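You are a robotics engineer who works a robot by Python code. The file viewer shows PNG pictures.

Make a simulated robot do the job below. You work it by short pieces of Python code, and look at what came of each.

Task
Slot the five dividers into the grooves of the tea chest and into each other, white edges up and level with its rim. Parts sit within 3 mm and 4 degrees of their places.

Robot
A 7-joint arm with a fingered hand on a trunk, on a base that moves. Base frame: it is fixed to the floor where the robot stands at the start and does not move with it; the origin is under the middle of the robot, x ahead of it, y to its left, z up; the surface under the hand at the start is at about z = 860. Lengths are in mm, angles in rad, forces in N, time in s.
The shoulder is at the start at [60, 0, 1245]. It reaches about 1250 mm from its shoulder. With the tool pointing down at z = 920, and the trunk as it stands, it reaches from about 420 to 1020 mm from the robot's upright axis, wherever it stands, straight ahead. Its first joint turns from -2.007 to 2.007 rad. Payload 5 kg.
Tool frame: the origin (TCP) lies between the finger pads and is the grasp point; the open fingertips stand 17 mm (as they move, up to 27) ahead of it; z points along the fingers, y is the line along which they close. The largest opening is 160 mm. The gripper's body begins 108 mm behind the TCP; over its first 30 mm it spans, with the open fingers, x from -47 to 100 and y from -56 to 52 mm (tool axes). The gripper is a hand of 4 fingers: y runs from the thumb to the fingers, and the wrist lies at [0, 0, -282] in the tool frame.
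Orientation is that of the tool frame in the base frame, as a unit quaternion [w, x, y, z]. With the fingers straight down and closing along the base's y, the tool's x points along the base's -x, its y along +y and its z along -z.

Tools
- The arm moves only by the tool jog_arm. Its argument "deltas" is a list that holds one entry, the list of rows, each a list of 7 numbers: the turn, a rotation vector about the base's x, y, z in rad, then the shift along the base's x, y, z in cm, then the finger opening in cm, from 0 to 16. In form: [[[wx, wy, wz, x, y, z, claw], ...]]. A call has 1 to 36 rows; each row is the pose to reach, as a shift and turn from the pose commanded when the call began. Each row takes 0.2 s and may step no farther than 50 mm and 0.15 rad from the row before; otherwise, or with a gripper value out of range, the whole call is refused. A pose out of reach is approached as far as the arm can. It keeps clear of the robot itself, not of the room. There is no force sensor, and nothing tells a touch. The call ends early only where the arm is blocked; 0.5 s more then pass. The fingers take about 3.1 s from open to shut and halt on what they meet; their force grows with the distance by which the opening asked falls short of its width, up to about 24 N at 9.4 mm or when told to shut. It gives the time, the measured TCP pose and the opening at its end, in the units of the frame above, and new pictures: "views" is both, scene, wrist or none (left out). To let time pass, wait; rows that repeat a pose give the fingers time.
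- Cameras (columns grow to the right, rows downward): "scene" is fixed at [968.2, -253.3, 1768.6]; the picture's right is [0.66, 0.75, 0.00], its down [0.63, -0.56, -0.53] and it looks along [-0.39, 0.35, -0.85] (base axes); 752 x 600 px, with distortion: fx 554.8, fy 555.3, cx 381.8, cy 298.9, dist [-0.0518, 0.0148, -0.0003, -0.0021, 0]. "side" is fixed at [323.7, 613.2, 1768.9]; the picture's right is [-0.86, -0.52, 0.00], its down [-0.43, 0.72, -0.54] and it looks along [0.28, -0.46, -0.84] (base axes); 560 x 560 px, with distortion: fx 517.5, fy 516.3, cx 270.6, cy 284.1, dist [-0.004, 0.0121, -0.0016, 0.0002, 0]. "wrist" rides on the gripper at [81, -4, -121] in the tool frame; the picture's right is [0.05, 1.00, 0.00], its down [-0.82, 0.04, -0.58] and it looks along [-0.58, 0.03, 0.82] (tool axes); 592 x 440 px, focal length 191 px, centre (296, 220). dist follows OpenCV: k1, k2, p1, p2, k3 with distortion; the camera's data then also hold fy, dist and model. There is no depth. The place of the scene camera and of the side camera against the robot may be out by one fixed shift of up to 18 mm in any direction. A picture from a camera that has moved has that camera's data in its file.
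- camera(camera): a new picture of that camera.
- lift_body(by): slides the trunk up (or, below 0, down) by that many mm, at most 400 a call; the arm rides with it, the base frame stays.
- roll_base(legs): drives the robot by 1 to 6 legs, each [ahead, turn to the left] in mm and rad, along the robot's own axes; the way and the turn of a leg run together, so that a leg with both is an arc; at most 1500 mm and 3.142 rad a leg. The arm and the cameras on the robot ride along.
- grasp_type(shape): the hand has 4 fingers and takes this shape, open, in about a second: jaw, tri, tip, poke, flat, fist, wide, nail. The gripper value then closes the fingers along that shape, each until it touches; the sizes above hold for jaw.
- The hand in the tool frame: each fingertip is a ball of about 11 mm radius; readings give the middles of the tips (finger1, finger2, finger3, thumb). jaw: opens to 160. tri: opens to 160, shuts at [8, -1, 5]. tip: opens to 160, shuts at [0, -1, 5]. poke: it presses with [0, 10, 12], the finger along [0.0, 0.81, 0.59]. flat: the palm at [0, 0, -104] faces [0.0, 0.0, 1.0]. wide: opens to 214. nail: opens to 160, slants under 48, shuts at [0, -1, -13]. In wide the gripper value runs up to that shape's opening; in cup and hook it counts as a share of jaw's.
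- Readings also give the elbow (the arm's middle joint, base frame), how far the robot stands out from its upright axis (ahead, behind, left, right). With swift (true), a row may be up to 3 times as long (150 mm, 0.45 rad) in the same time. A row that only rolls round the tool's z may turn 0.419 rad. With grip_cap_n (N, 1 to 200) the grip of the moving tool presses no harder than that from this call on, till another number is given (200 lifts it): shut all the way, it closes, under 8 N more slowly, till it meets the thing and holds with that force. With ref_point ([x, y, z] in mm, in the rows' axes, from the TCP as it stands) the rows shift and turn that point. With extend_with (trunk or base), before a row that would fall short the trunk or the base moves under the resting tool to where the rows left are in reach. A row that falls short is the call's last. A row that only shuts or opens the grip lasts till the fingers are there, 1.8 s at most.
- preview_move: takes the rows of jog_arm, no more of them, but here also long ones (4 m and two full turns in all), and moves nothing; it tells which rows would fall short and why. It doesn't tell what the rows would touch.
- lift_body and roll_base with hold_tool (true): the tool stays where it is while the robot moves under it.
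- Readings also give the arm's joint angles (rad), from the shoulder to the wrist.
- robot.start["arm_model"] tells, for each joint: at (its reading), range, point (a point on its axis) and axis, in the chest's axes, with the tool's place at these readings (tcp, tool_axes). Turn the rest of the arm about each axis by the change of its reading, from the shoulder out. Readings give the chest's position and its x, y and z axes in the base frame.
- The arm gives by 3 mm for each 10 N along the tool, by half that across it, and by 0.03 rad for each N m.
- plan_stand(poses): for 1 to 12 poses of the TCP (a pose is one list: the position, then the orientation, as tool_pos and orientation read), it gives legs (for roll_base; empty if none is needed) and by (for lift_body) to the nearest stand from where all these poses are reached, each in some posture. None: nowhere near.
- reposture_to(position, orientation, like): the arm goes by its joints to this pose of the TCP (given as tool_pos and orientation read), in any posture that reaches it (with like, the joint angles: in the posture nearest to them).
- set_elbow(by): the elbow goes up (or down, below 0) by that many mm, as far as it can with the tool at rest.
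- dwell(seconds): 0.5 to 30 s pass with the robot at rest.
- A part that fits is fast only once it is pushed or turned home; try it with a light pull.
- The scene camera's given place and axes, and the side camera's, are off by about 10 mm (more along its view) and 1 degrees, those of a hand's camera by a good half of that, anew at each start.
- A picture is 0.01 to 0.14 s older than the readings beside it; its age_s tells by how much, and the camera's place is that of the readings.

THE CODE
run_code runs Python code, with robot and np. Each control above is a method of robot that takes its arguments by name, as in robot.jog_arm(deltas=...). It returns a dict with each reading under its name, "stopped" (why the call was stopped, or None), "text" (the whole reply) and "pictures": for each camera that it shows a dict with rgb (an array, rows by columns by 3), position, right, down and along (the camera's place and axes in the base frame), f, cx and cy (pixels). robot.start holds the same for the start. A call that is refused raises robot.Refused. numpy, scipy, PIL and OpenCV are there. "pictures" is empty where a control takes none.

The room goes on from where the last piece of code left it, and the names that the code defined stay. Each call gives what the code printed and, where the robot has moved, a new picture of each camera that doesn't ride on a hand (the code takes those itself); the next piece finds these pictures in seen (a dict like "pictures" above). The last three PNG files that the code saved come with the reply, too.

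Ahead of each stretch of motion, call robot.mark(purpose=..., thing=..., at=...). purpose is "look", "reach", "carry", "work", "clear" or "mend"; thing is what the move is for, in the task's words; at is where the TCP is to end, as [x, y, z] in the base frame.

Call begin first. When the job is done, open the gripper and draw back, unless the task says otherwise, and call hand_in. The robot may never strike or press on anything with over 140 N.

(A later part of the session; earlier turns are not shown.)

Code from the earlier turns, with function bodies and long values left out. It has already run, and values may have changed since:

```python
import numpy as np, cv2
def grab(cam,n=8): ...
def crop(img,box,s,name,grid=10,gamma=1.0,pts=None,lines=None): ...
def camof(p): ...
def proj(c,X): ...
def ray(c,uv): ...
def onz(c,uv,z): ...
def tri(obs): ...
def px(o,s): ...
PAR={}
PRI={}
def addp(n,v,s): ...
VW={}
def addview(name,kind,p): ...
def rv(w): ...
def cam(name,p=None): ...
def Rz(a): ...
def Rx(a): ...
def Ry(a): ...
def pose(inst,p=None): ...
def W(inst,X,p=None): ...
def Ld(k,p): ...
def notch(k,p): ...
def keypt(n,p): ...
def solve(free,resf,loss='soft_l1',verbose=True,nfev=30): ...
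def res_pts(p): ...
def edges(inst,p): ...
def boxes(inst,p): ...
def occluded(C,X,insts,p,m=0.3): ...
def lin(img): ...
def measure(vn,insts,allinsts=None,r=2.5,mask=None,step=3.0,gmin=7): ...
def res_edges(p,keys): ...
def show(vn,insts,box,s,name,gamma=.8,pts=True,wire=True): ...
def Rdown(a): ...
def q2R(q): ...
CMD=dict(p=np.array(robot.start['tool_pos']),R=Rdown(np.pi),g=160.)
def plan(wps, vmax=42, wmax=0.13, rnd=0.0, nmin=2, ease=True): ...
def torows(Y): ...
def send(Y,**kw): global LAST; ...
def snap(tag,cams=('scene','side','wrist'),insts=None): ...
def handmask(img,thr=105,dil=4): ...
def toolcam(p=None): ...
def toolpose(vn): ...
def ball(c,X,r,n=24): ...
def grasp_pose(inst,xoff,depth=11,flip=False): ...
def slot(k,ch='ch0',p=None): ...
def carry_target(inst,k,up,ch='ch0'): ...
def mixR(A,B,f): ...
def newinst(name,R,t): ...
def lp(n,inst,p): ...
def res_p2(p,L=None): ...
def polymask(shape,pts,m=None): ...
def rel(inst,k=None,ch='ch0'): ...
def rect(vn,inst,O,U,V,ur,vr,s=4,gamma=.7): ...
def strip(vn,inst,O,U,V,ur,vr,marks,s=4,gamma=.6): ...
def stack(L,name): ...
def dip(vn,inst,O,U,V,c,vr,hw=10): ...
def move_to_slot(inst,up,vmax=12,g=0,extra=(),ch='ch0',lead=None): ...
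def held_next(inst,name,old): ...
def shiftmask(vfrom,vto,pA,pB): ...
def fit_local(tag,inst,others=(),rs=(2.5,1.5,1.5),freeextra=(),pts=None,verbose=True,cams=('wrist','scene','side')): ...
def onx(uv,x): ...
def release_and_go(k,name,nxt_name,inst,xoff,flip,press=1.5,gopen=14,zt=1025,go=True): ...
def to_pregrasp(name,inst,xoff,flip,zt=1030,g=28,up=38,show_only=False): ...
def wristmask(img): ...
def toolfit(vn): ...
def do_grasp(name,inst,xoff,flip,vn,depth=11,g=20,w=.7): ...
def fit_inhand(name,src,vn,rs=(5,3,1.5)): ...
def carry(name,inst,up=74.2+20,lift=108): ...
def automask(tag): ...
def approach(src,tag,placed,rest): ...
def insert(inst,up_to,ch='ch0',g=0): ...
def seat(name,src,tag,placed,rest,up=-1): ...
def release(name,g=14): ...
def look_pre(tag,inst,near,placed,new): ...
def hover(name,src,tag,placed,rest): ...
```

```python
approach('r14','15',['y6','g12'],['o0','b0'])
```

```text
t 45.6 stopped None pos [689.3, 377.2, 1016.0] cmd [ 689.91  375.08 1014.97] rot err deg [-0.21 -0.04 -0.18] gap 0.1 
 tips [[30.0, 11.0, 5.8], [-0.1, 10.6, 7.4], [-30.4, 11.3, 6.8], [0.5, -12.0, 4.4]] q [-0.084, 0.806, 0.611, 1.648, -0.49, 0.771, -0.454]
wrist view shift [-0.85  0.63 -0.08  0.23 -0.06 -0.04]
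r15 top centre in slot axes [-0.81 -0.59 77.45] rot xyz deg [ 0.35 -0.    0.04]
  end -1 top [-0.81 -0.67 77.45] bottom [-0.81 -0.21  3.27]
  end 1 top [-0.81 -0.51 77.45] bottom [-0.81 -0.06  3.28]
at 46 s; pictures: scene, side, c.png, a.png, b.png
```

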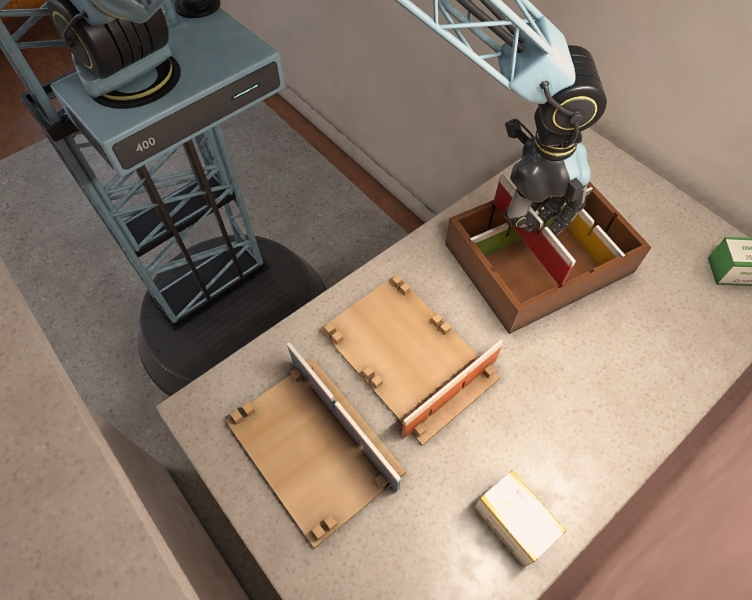

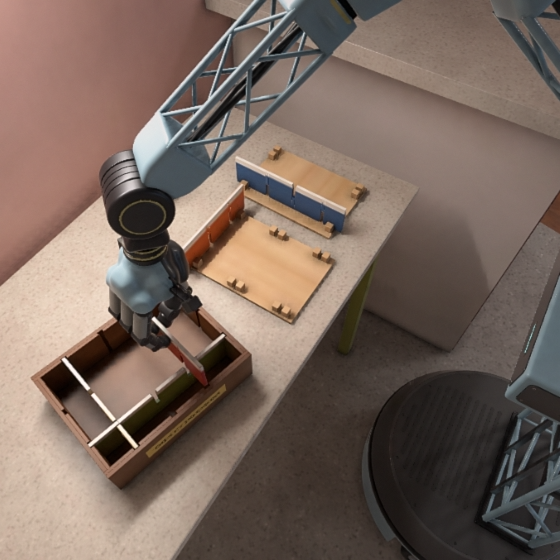

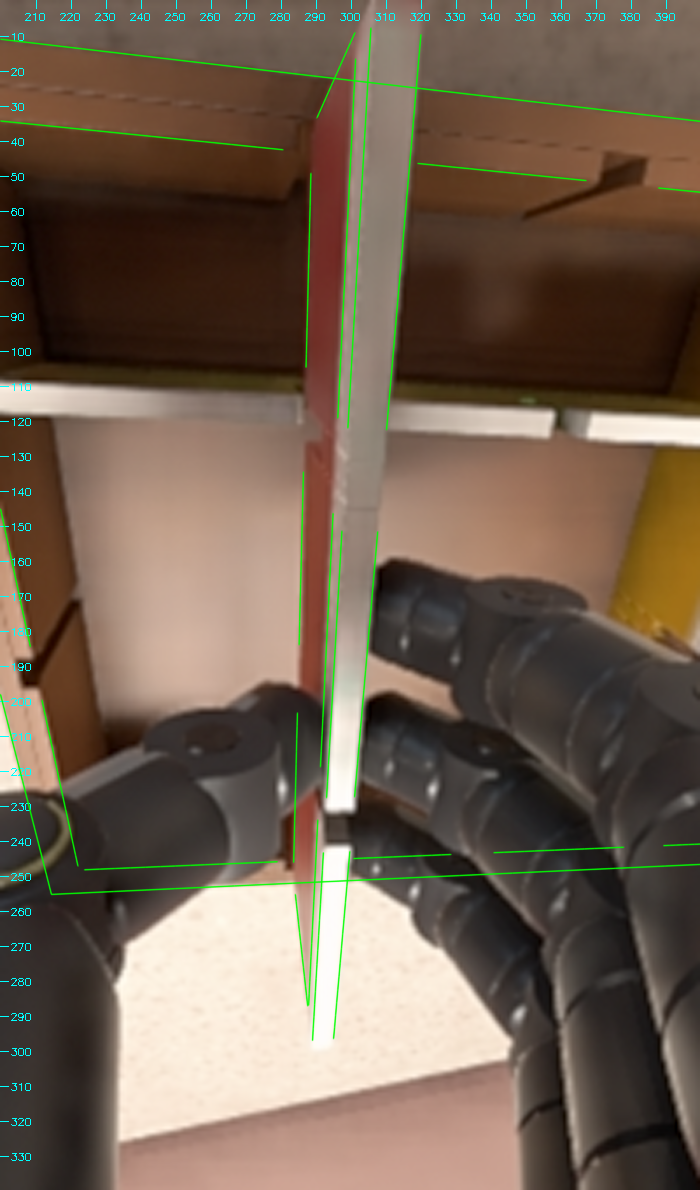

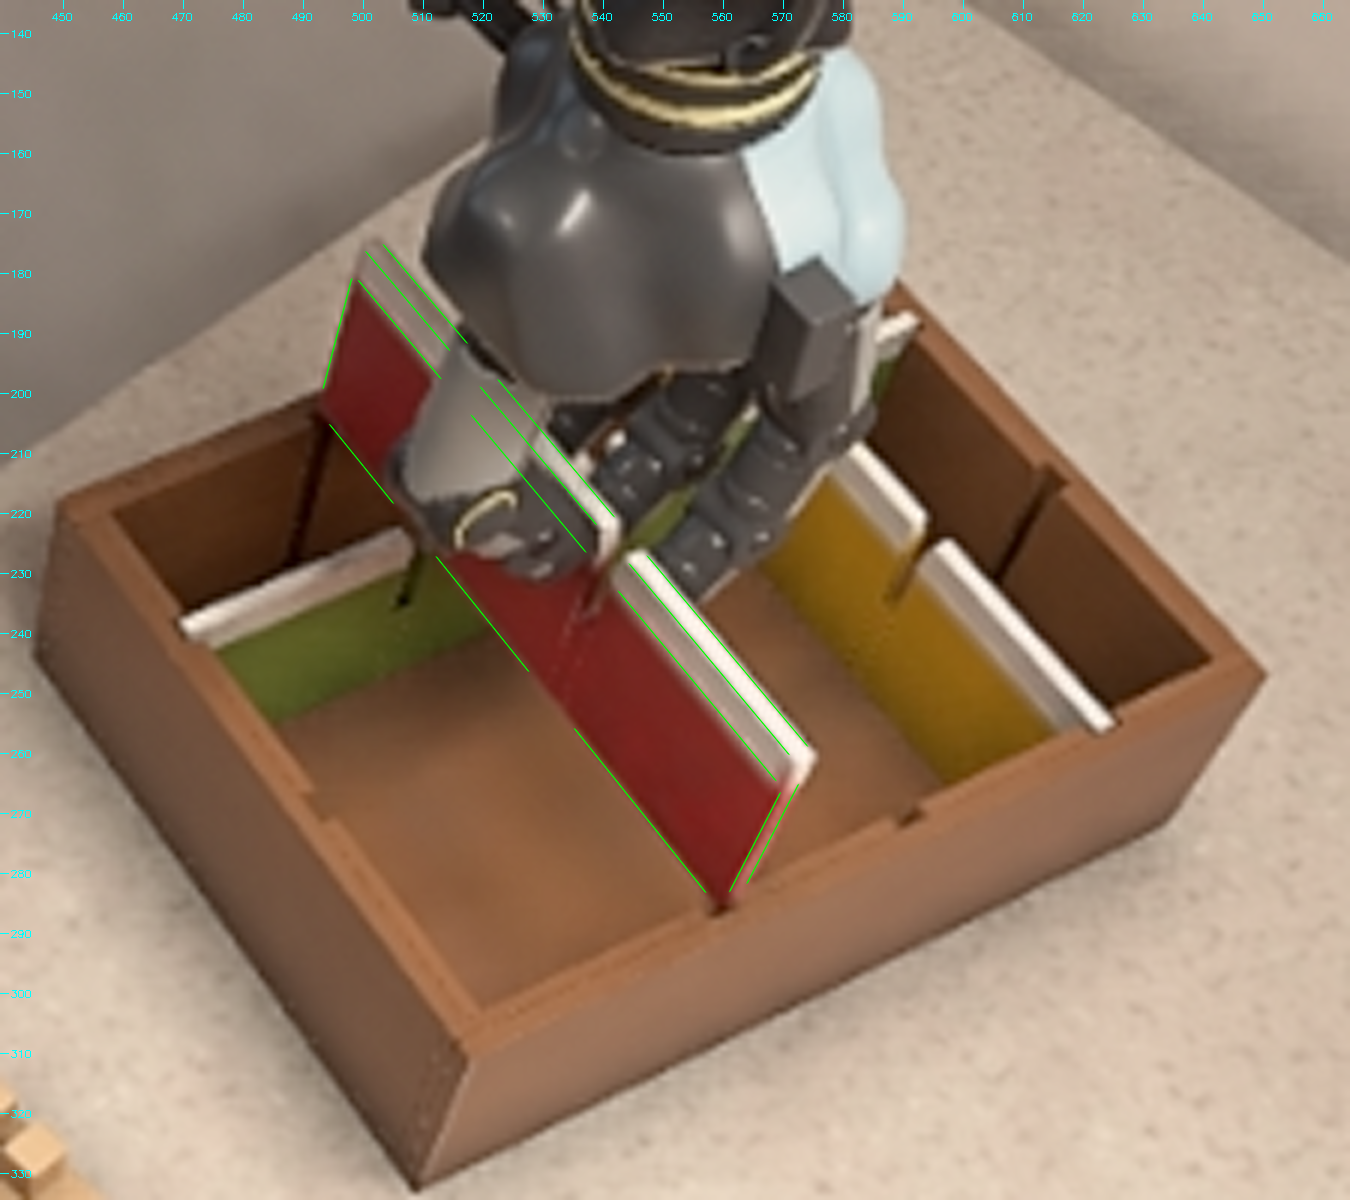

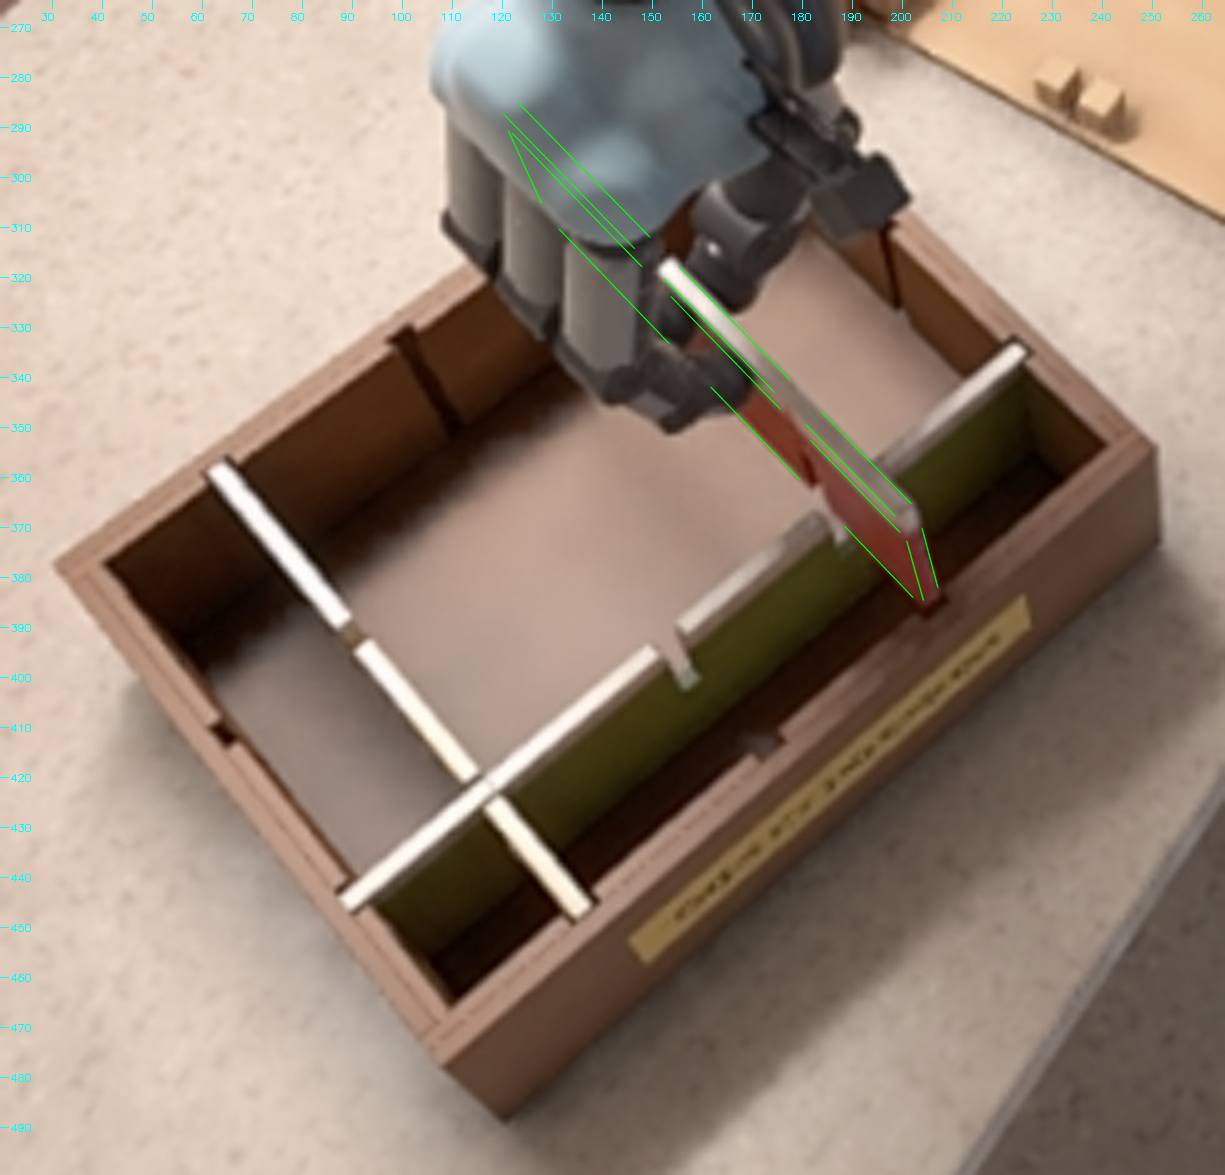

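```python
seat('red divider','r15','16',['y6','g12'],['o0','b0'],up=-0.7)
```

```text
t 48.7 stopped None pos [689.4, 376.0, 937.1] cmd [688.99 374.75 936.81] rot err deg [ 0.15  0.09 -0.26] gap 0.1 
 tips [[30.0, 11.0, 5.8], [0.2, 11.2, 6.1], [-29.3, 10.1, 7.0], [0.5, -12.0, 4.4]] q [-0.119, 0.901, 0.548, 1.66, -0.534, 0.653, -0.433]
wrist view shift [ 0.35 -0.83  0.54  0.07  0.17 -0.08]
r16 top centre in slot axes [0.01 0.14 0.41] rot xyz deg [-0.53 -1.78  0.21]
  end -1 top [ 0.07 -0.26 -2.9 ] bottom [  2.37  -0.94 -77.04]
  end 1 top [-0.04  0.54  3.73] bottom [  2.27  -0.14 -70.41]
at 49 s; pictures: scene, side, c.png, a.png, b.png
```

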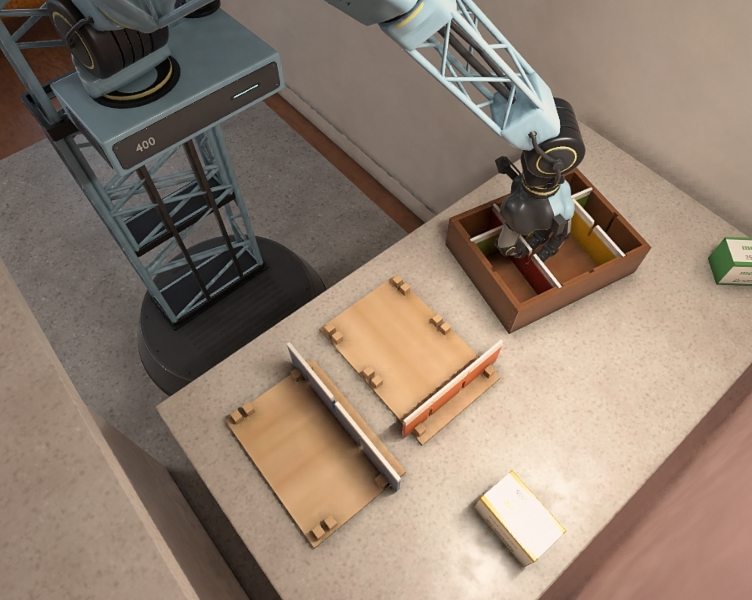

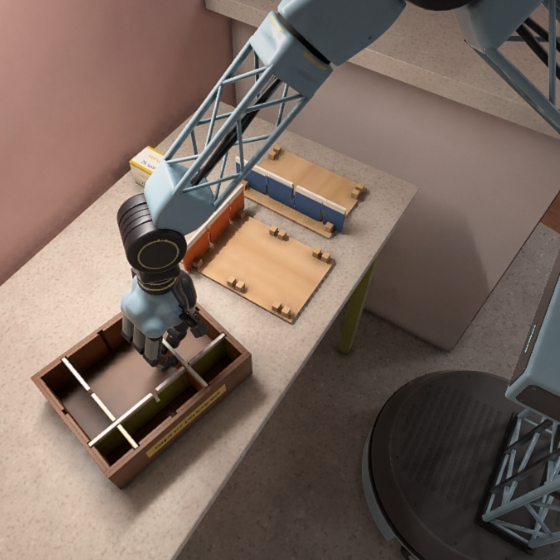

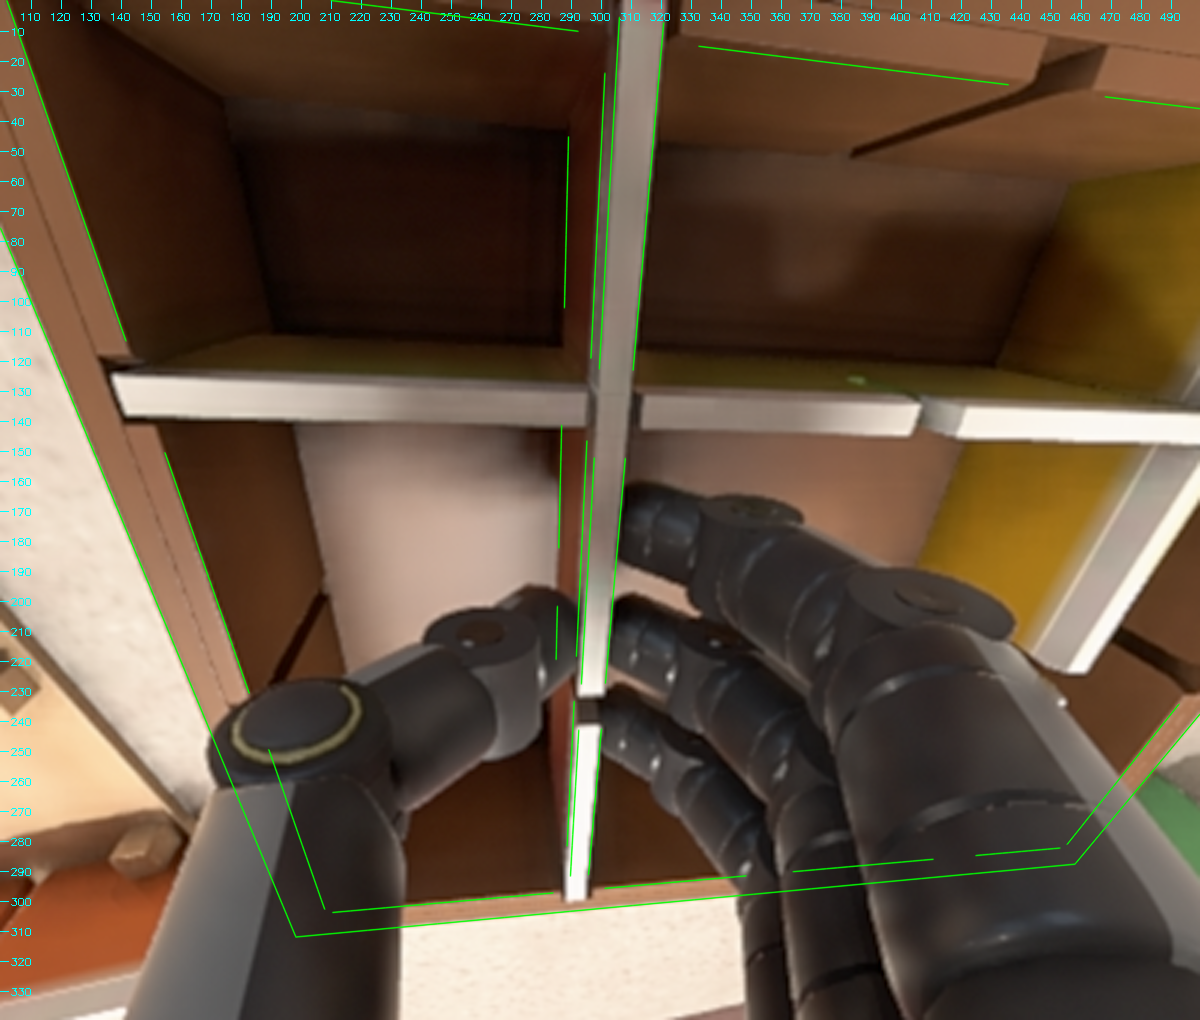

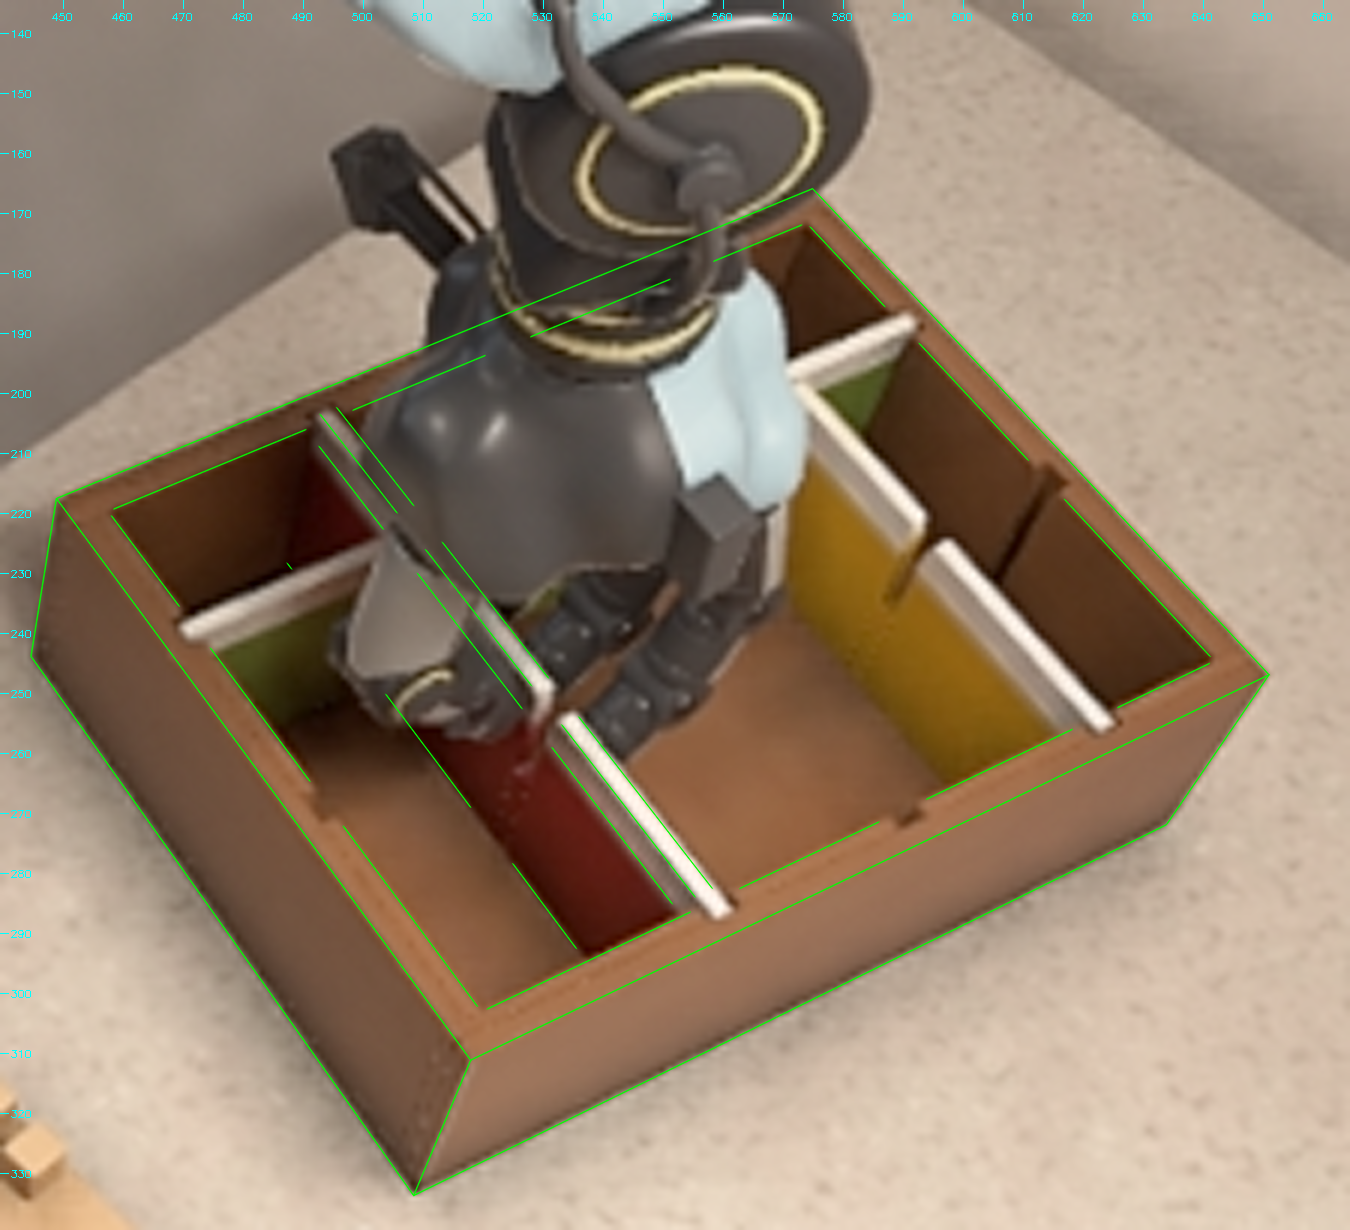

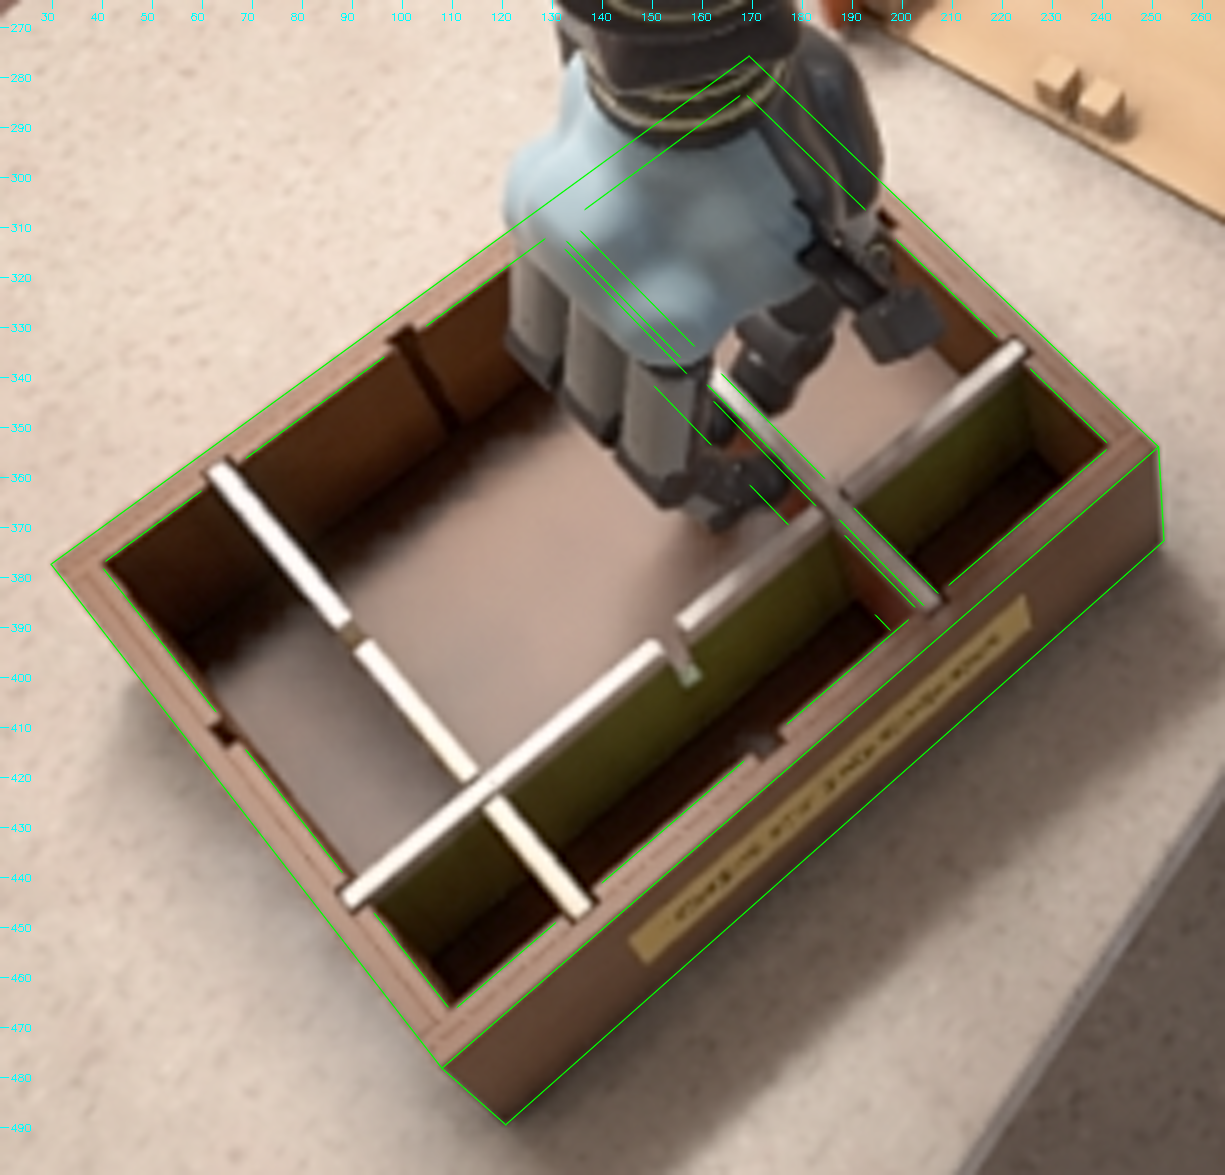

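```python
release('red divider')
r=to_pregrasp('blue divider','b0',-2,True,zt=1020)
look_pre('17','b0',['o0'],['y6','g12'],'r17')
```

```text
t 50.0 stopped None pos [689.5, 376.1, 936.9] cmd [688.99 374.75 936.81] rot err deg [ 0.16  0.21 -0.25] gap 13.9 
 tips [[30.1, 18.1, 7.2], [-0.2, 17.9, 6.1], [-29.6, 17.5, 5.4], [0.1, -19.9, 4.4]] q [-0.117, 0.902, 0.548, 1.66, -0.534, 0.653, -0.435]
14 every row is in reach
fingertips at the last pose, as now bent (base frame): [[670.0, -56.0, 982.0], [700.0, -57.0, 982.0], [730.0, -59.0, 983.0], [698.0, -95.0, 981.0]]
t 53.5 stopped None pos [698.7, -75.4, 986.0] cmd [697.85 -76.32 985.86] rot err deg [0.11 0.03 0.1 ] gap 26.4 
 tips [[30.0, 24.4, 6.6], [-0.1, 25.1, 6.4], [-30.1, 23.9, 5.7], [0.3, -27.0, 4.6]] q [0.688, 0.789, 0.702, 1.854, -0.567, 0.73, -1.227]
[ 0.69  0.2  -0.3   0.03 -0.05 -0.11] [697.1  -76.57 986.77]
r17 top centre in slot axes [0.01 0.72 0.58] rot xyz deg [-0.49  0.2  -0.2 ]
  end -1 top [0.01 1.1  0.95] bottom [ -0.25   0.47 -73.22]
  end 1 top [0.01 0.34 0.2 ] bottom [ -0.25  -0.29 -73.97]
at 53 s; pictures: scene, side, c.png, a.png, b.png
```

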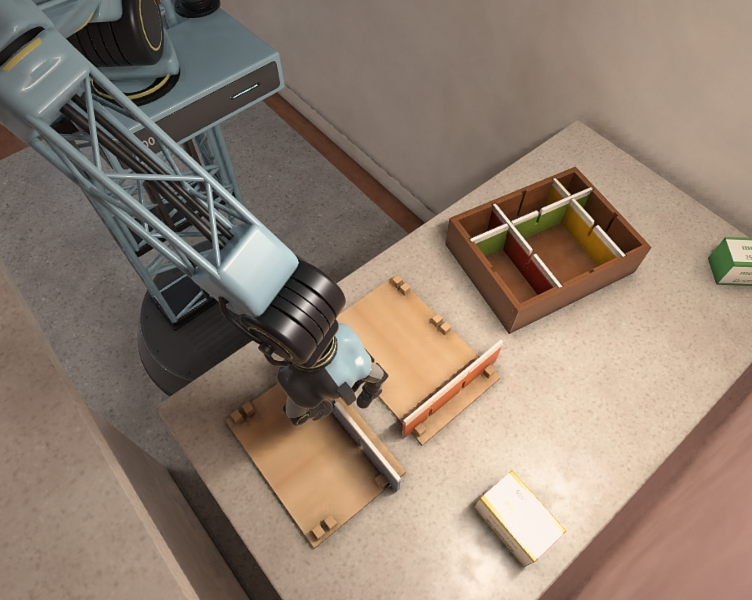

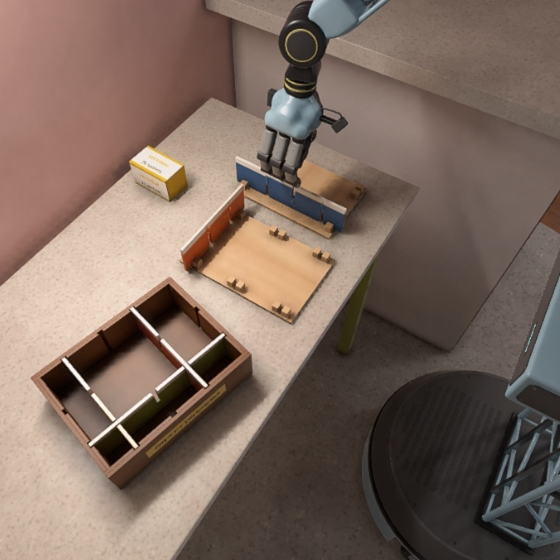

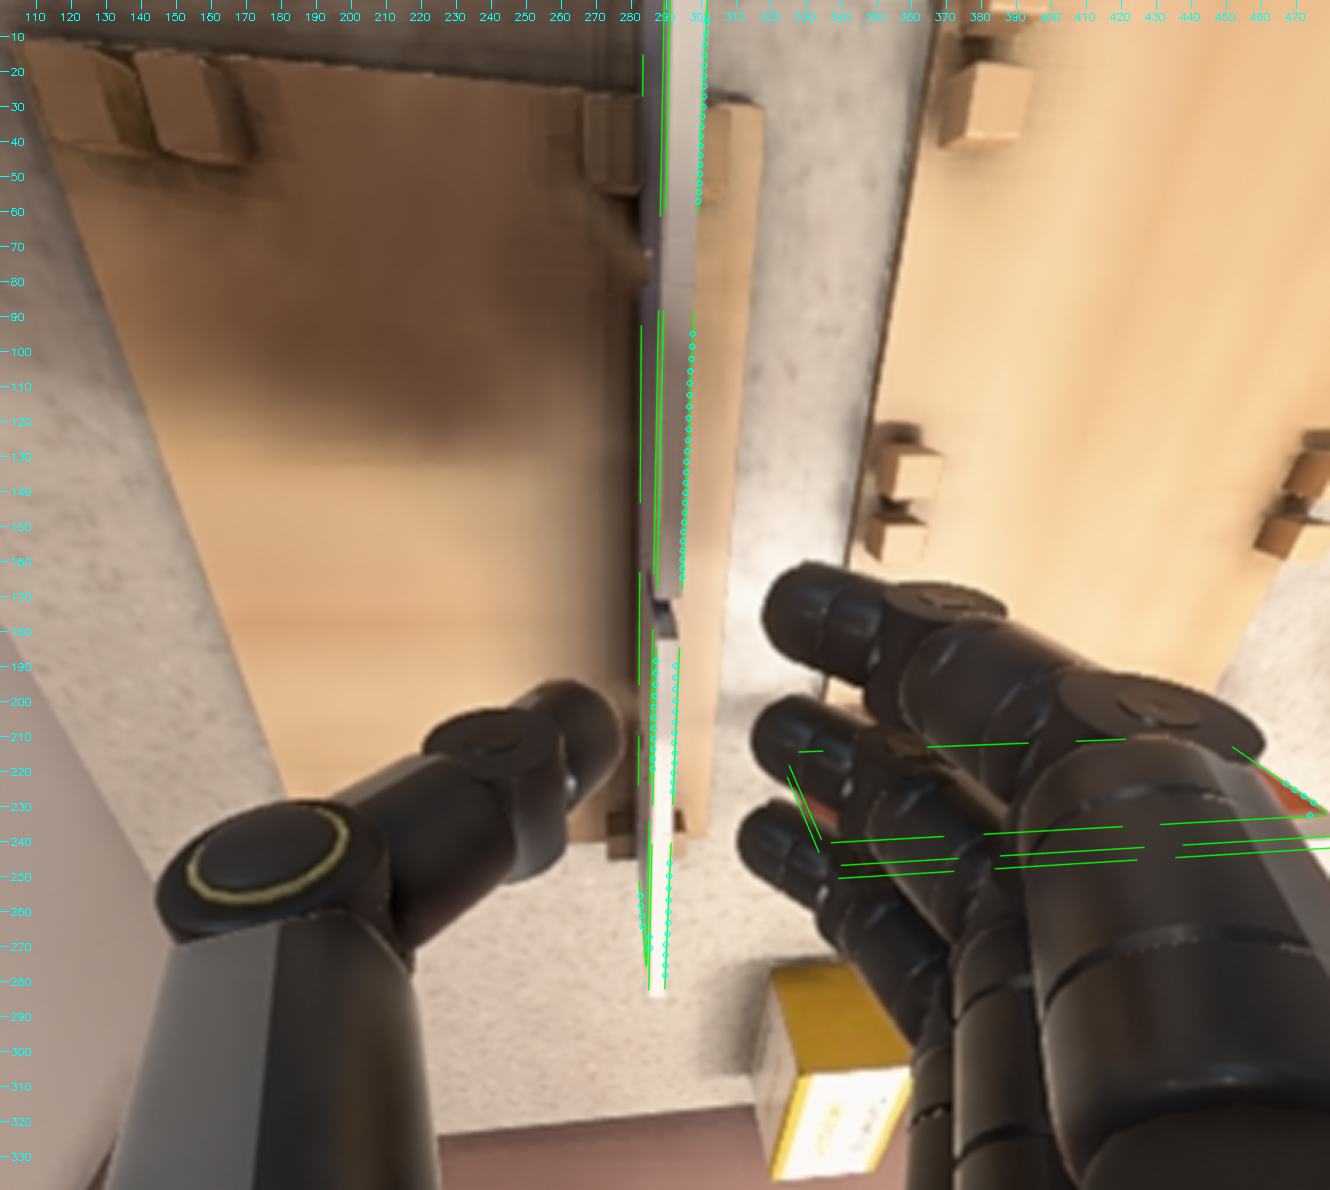

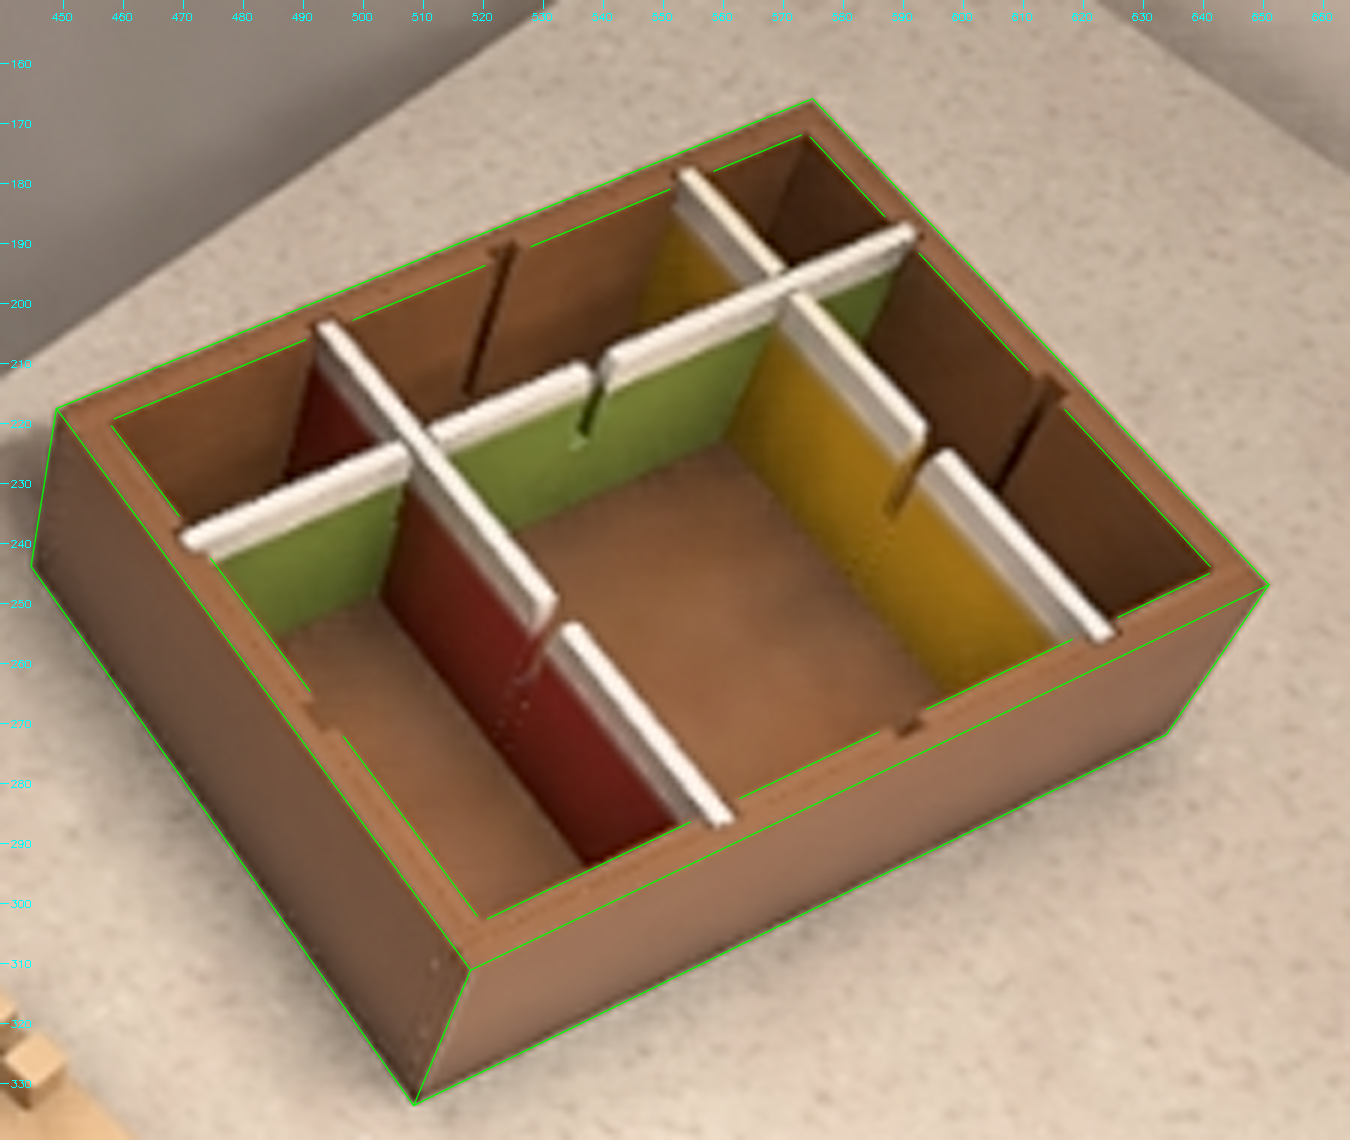

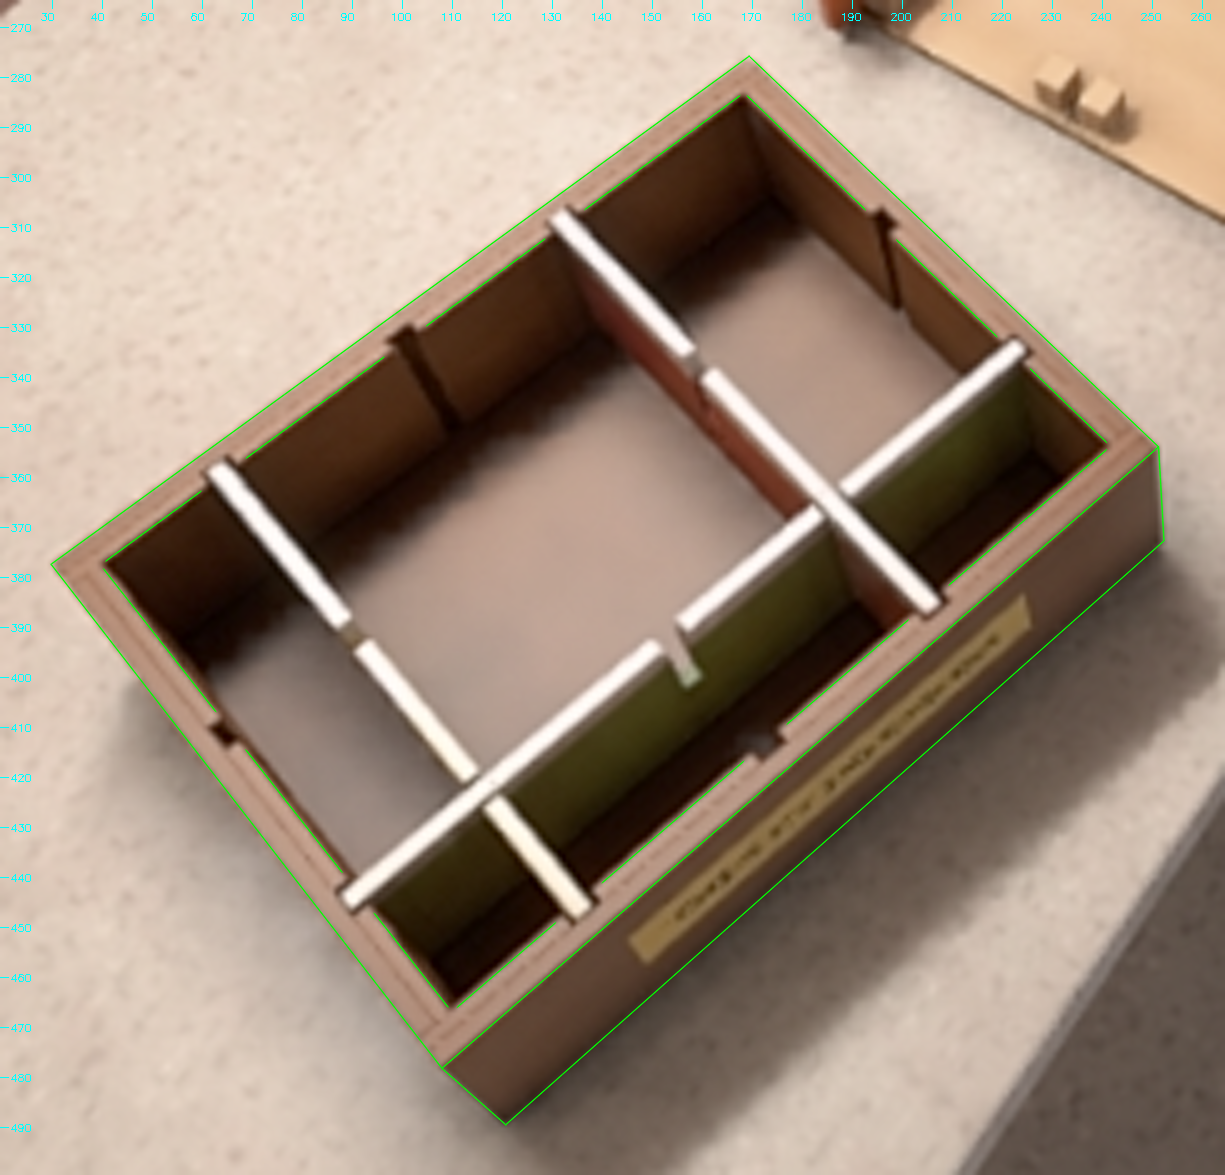

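```python
r=do_grasp('blue divider','b0',-2,True,'wrist17')
snap('18',cams=('wrist',),insts=['b0'])
fit_inhand('b18','b0','wrist18',rs=(4,2,1.5))
show('wrist18',['b18'],(200,0,400,340),3.5,'c.png',gamma=.9)
```

```text
arm error [-0.75 -0.25  0.9 ] [ 0.17 -0.02  0.25]
t 56.2 stopped None pos [700.4, -76.1, 936.9] cmd [698.38 -76.15 936.23] rot err deg [-0.01 -0.31 -0.09] gap 3.8 
 tips [[30.5, 8.6, 5.8], [-0.2, 10.0, 5.9], [-29.8, 10.3, 6.6], [0.3, -14.8, 3.5]] q [0.641, 0.85, 0.637, 1.854, -0.614, 0.651, -1.19]
b18 [ 0.27 -0.69 -0.94 -0.25  1.19 -0.06]
at 56 s; pictures: scene, side, c.png
```

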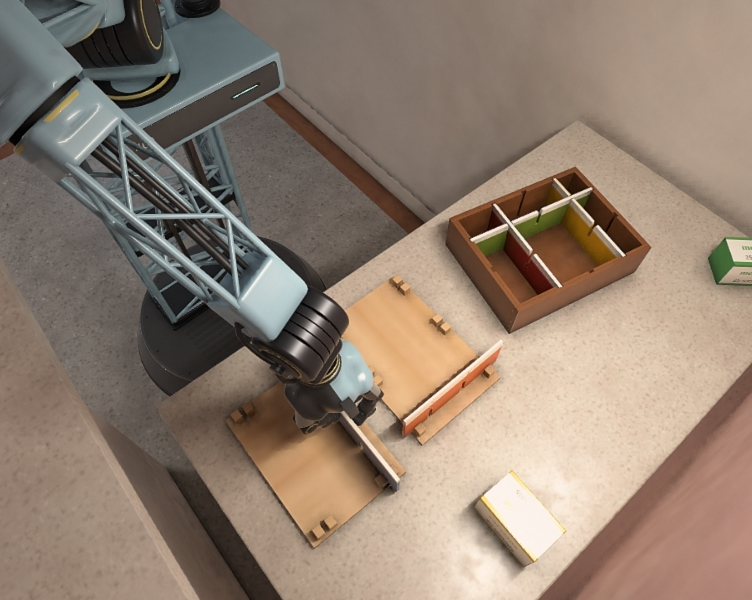

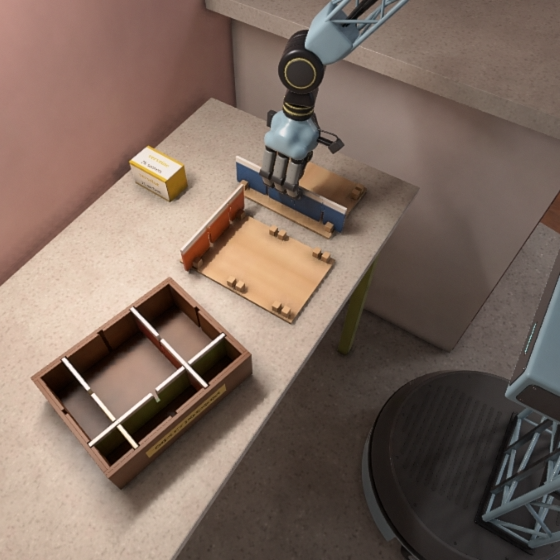

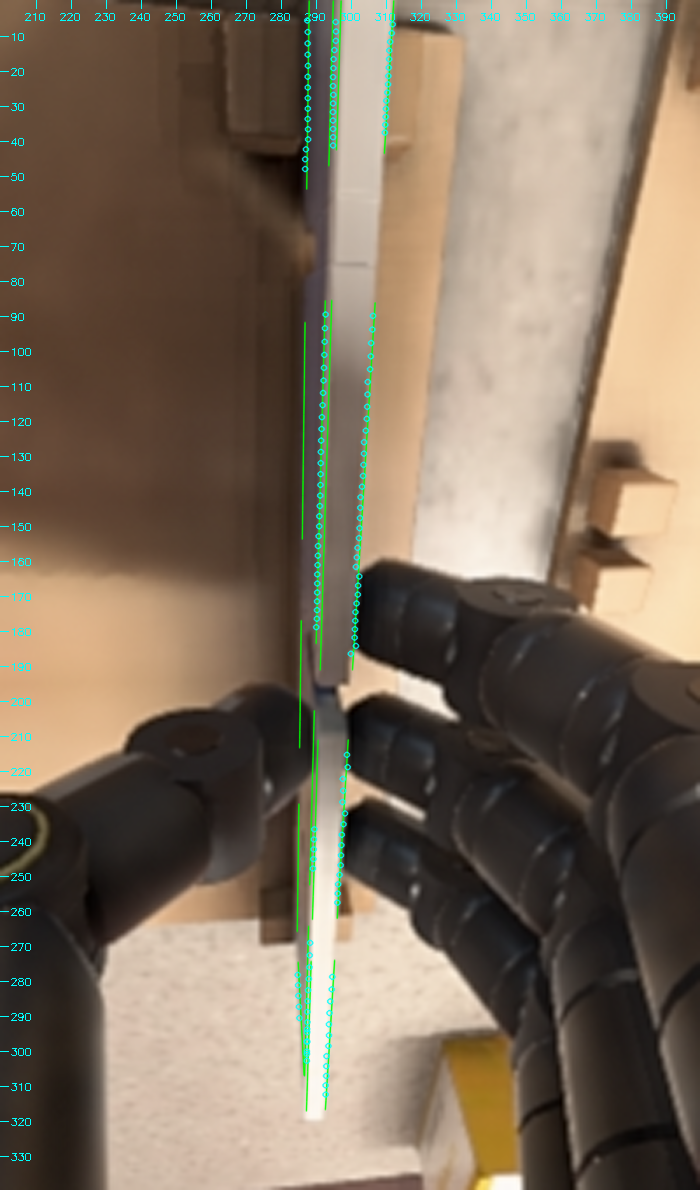

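```python
PAR['b18'][2]=0;PAR['b18'][4]=0;PAR['b18'][1]=PAR['b0'][1]
hover('blue divider','b18','19',['y6','g12','r17'],['o0'])
```

```text
21 every row is in reach
fingertips at the last pose, as now bent (base frame): [[739.0, 454.0, 1027.0], [732.0, 425.0, 1027.0], [724.0, 396.0, 1027.0], [708.0, 431.0, 1026.0]]
t 61.1 stopped None pos [722.2, 428.2, 1030.6] cmd [ 720.74  426.96 1030.81] rot err deg [ 0.21 -0.22  0.08] gap 3.1 
 tips [[30.5, 8.6, 5.8], [0.1, 9.2, 6.5], [-29.8, 10.3, 6.6], [0.2, -13.2, 2.5]] q [-0.501, 0.787, 0.157, 1.475, -0.258, 0.827, 1.031]
n 769 median|r| 0.39
b19 [ 720.29  426.74   96.4  -103.31    0.44    0.68] +- [0.11 0.2  0.18 0.04 0.08 0.11]
wrist view shift [ 0.79  0.33 -0.6  -0.03 -0.16  0.  ]
b19 top centre in slot axes [-1.43 -0.04 96.03] rot xyz deg [0.44 0.68 1.38]
  end -1 top [-1.38 -3.47 97.7 ] bottom [-2.27 -2.91 23.53]
  end 1 top [-1.48  3.39 94.36] bottom [-2.37  3.95 20.19]
at 61 s; pictures: scene, side, c.png, a.png, b.png
```

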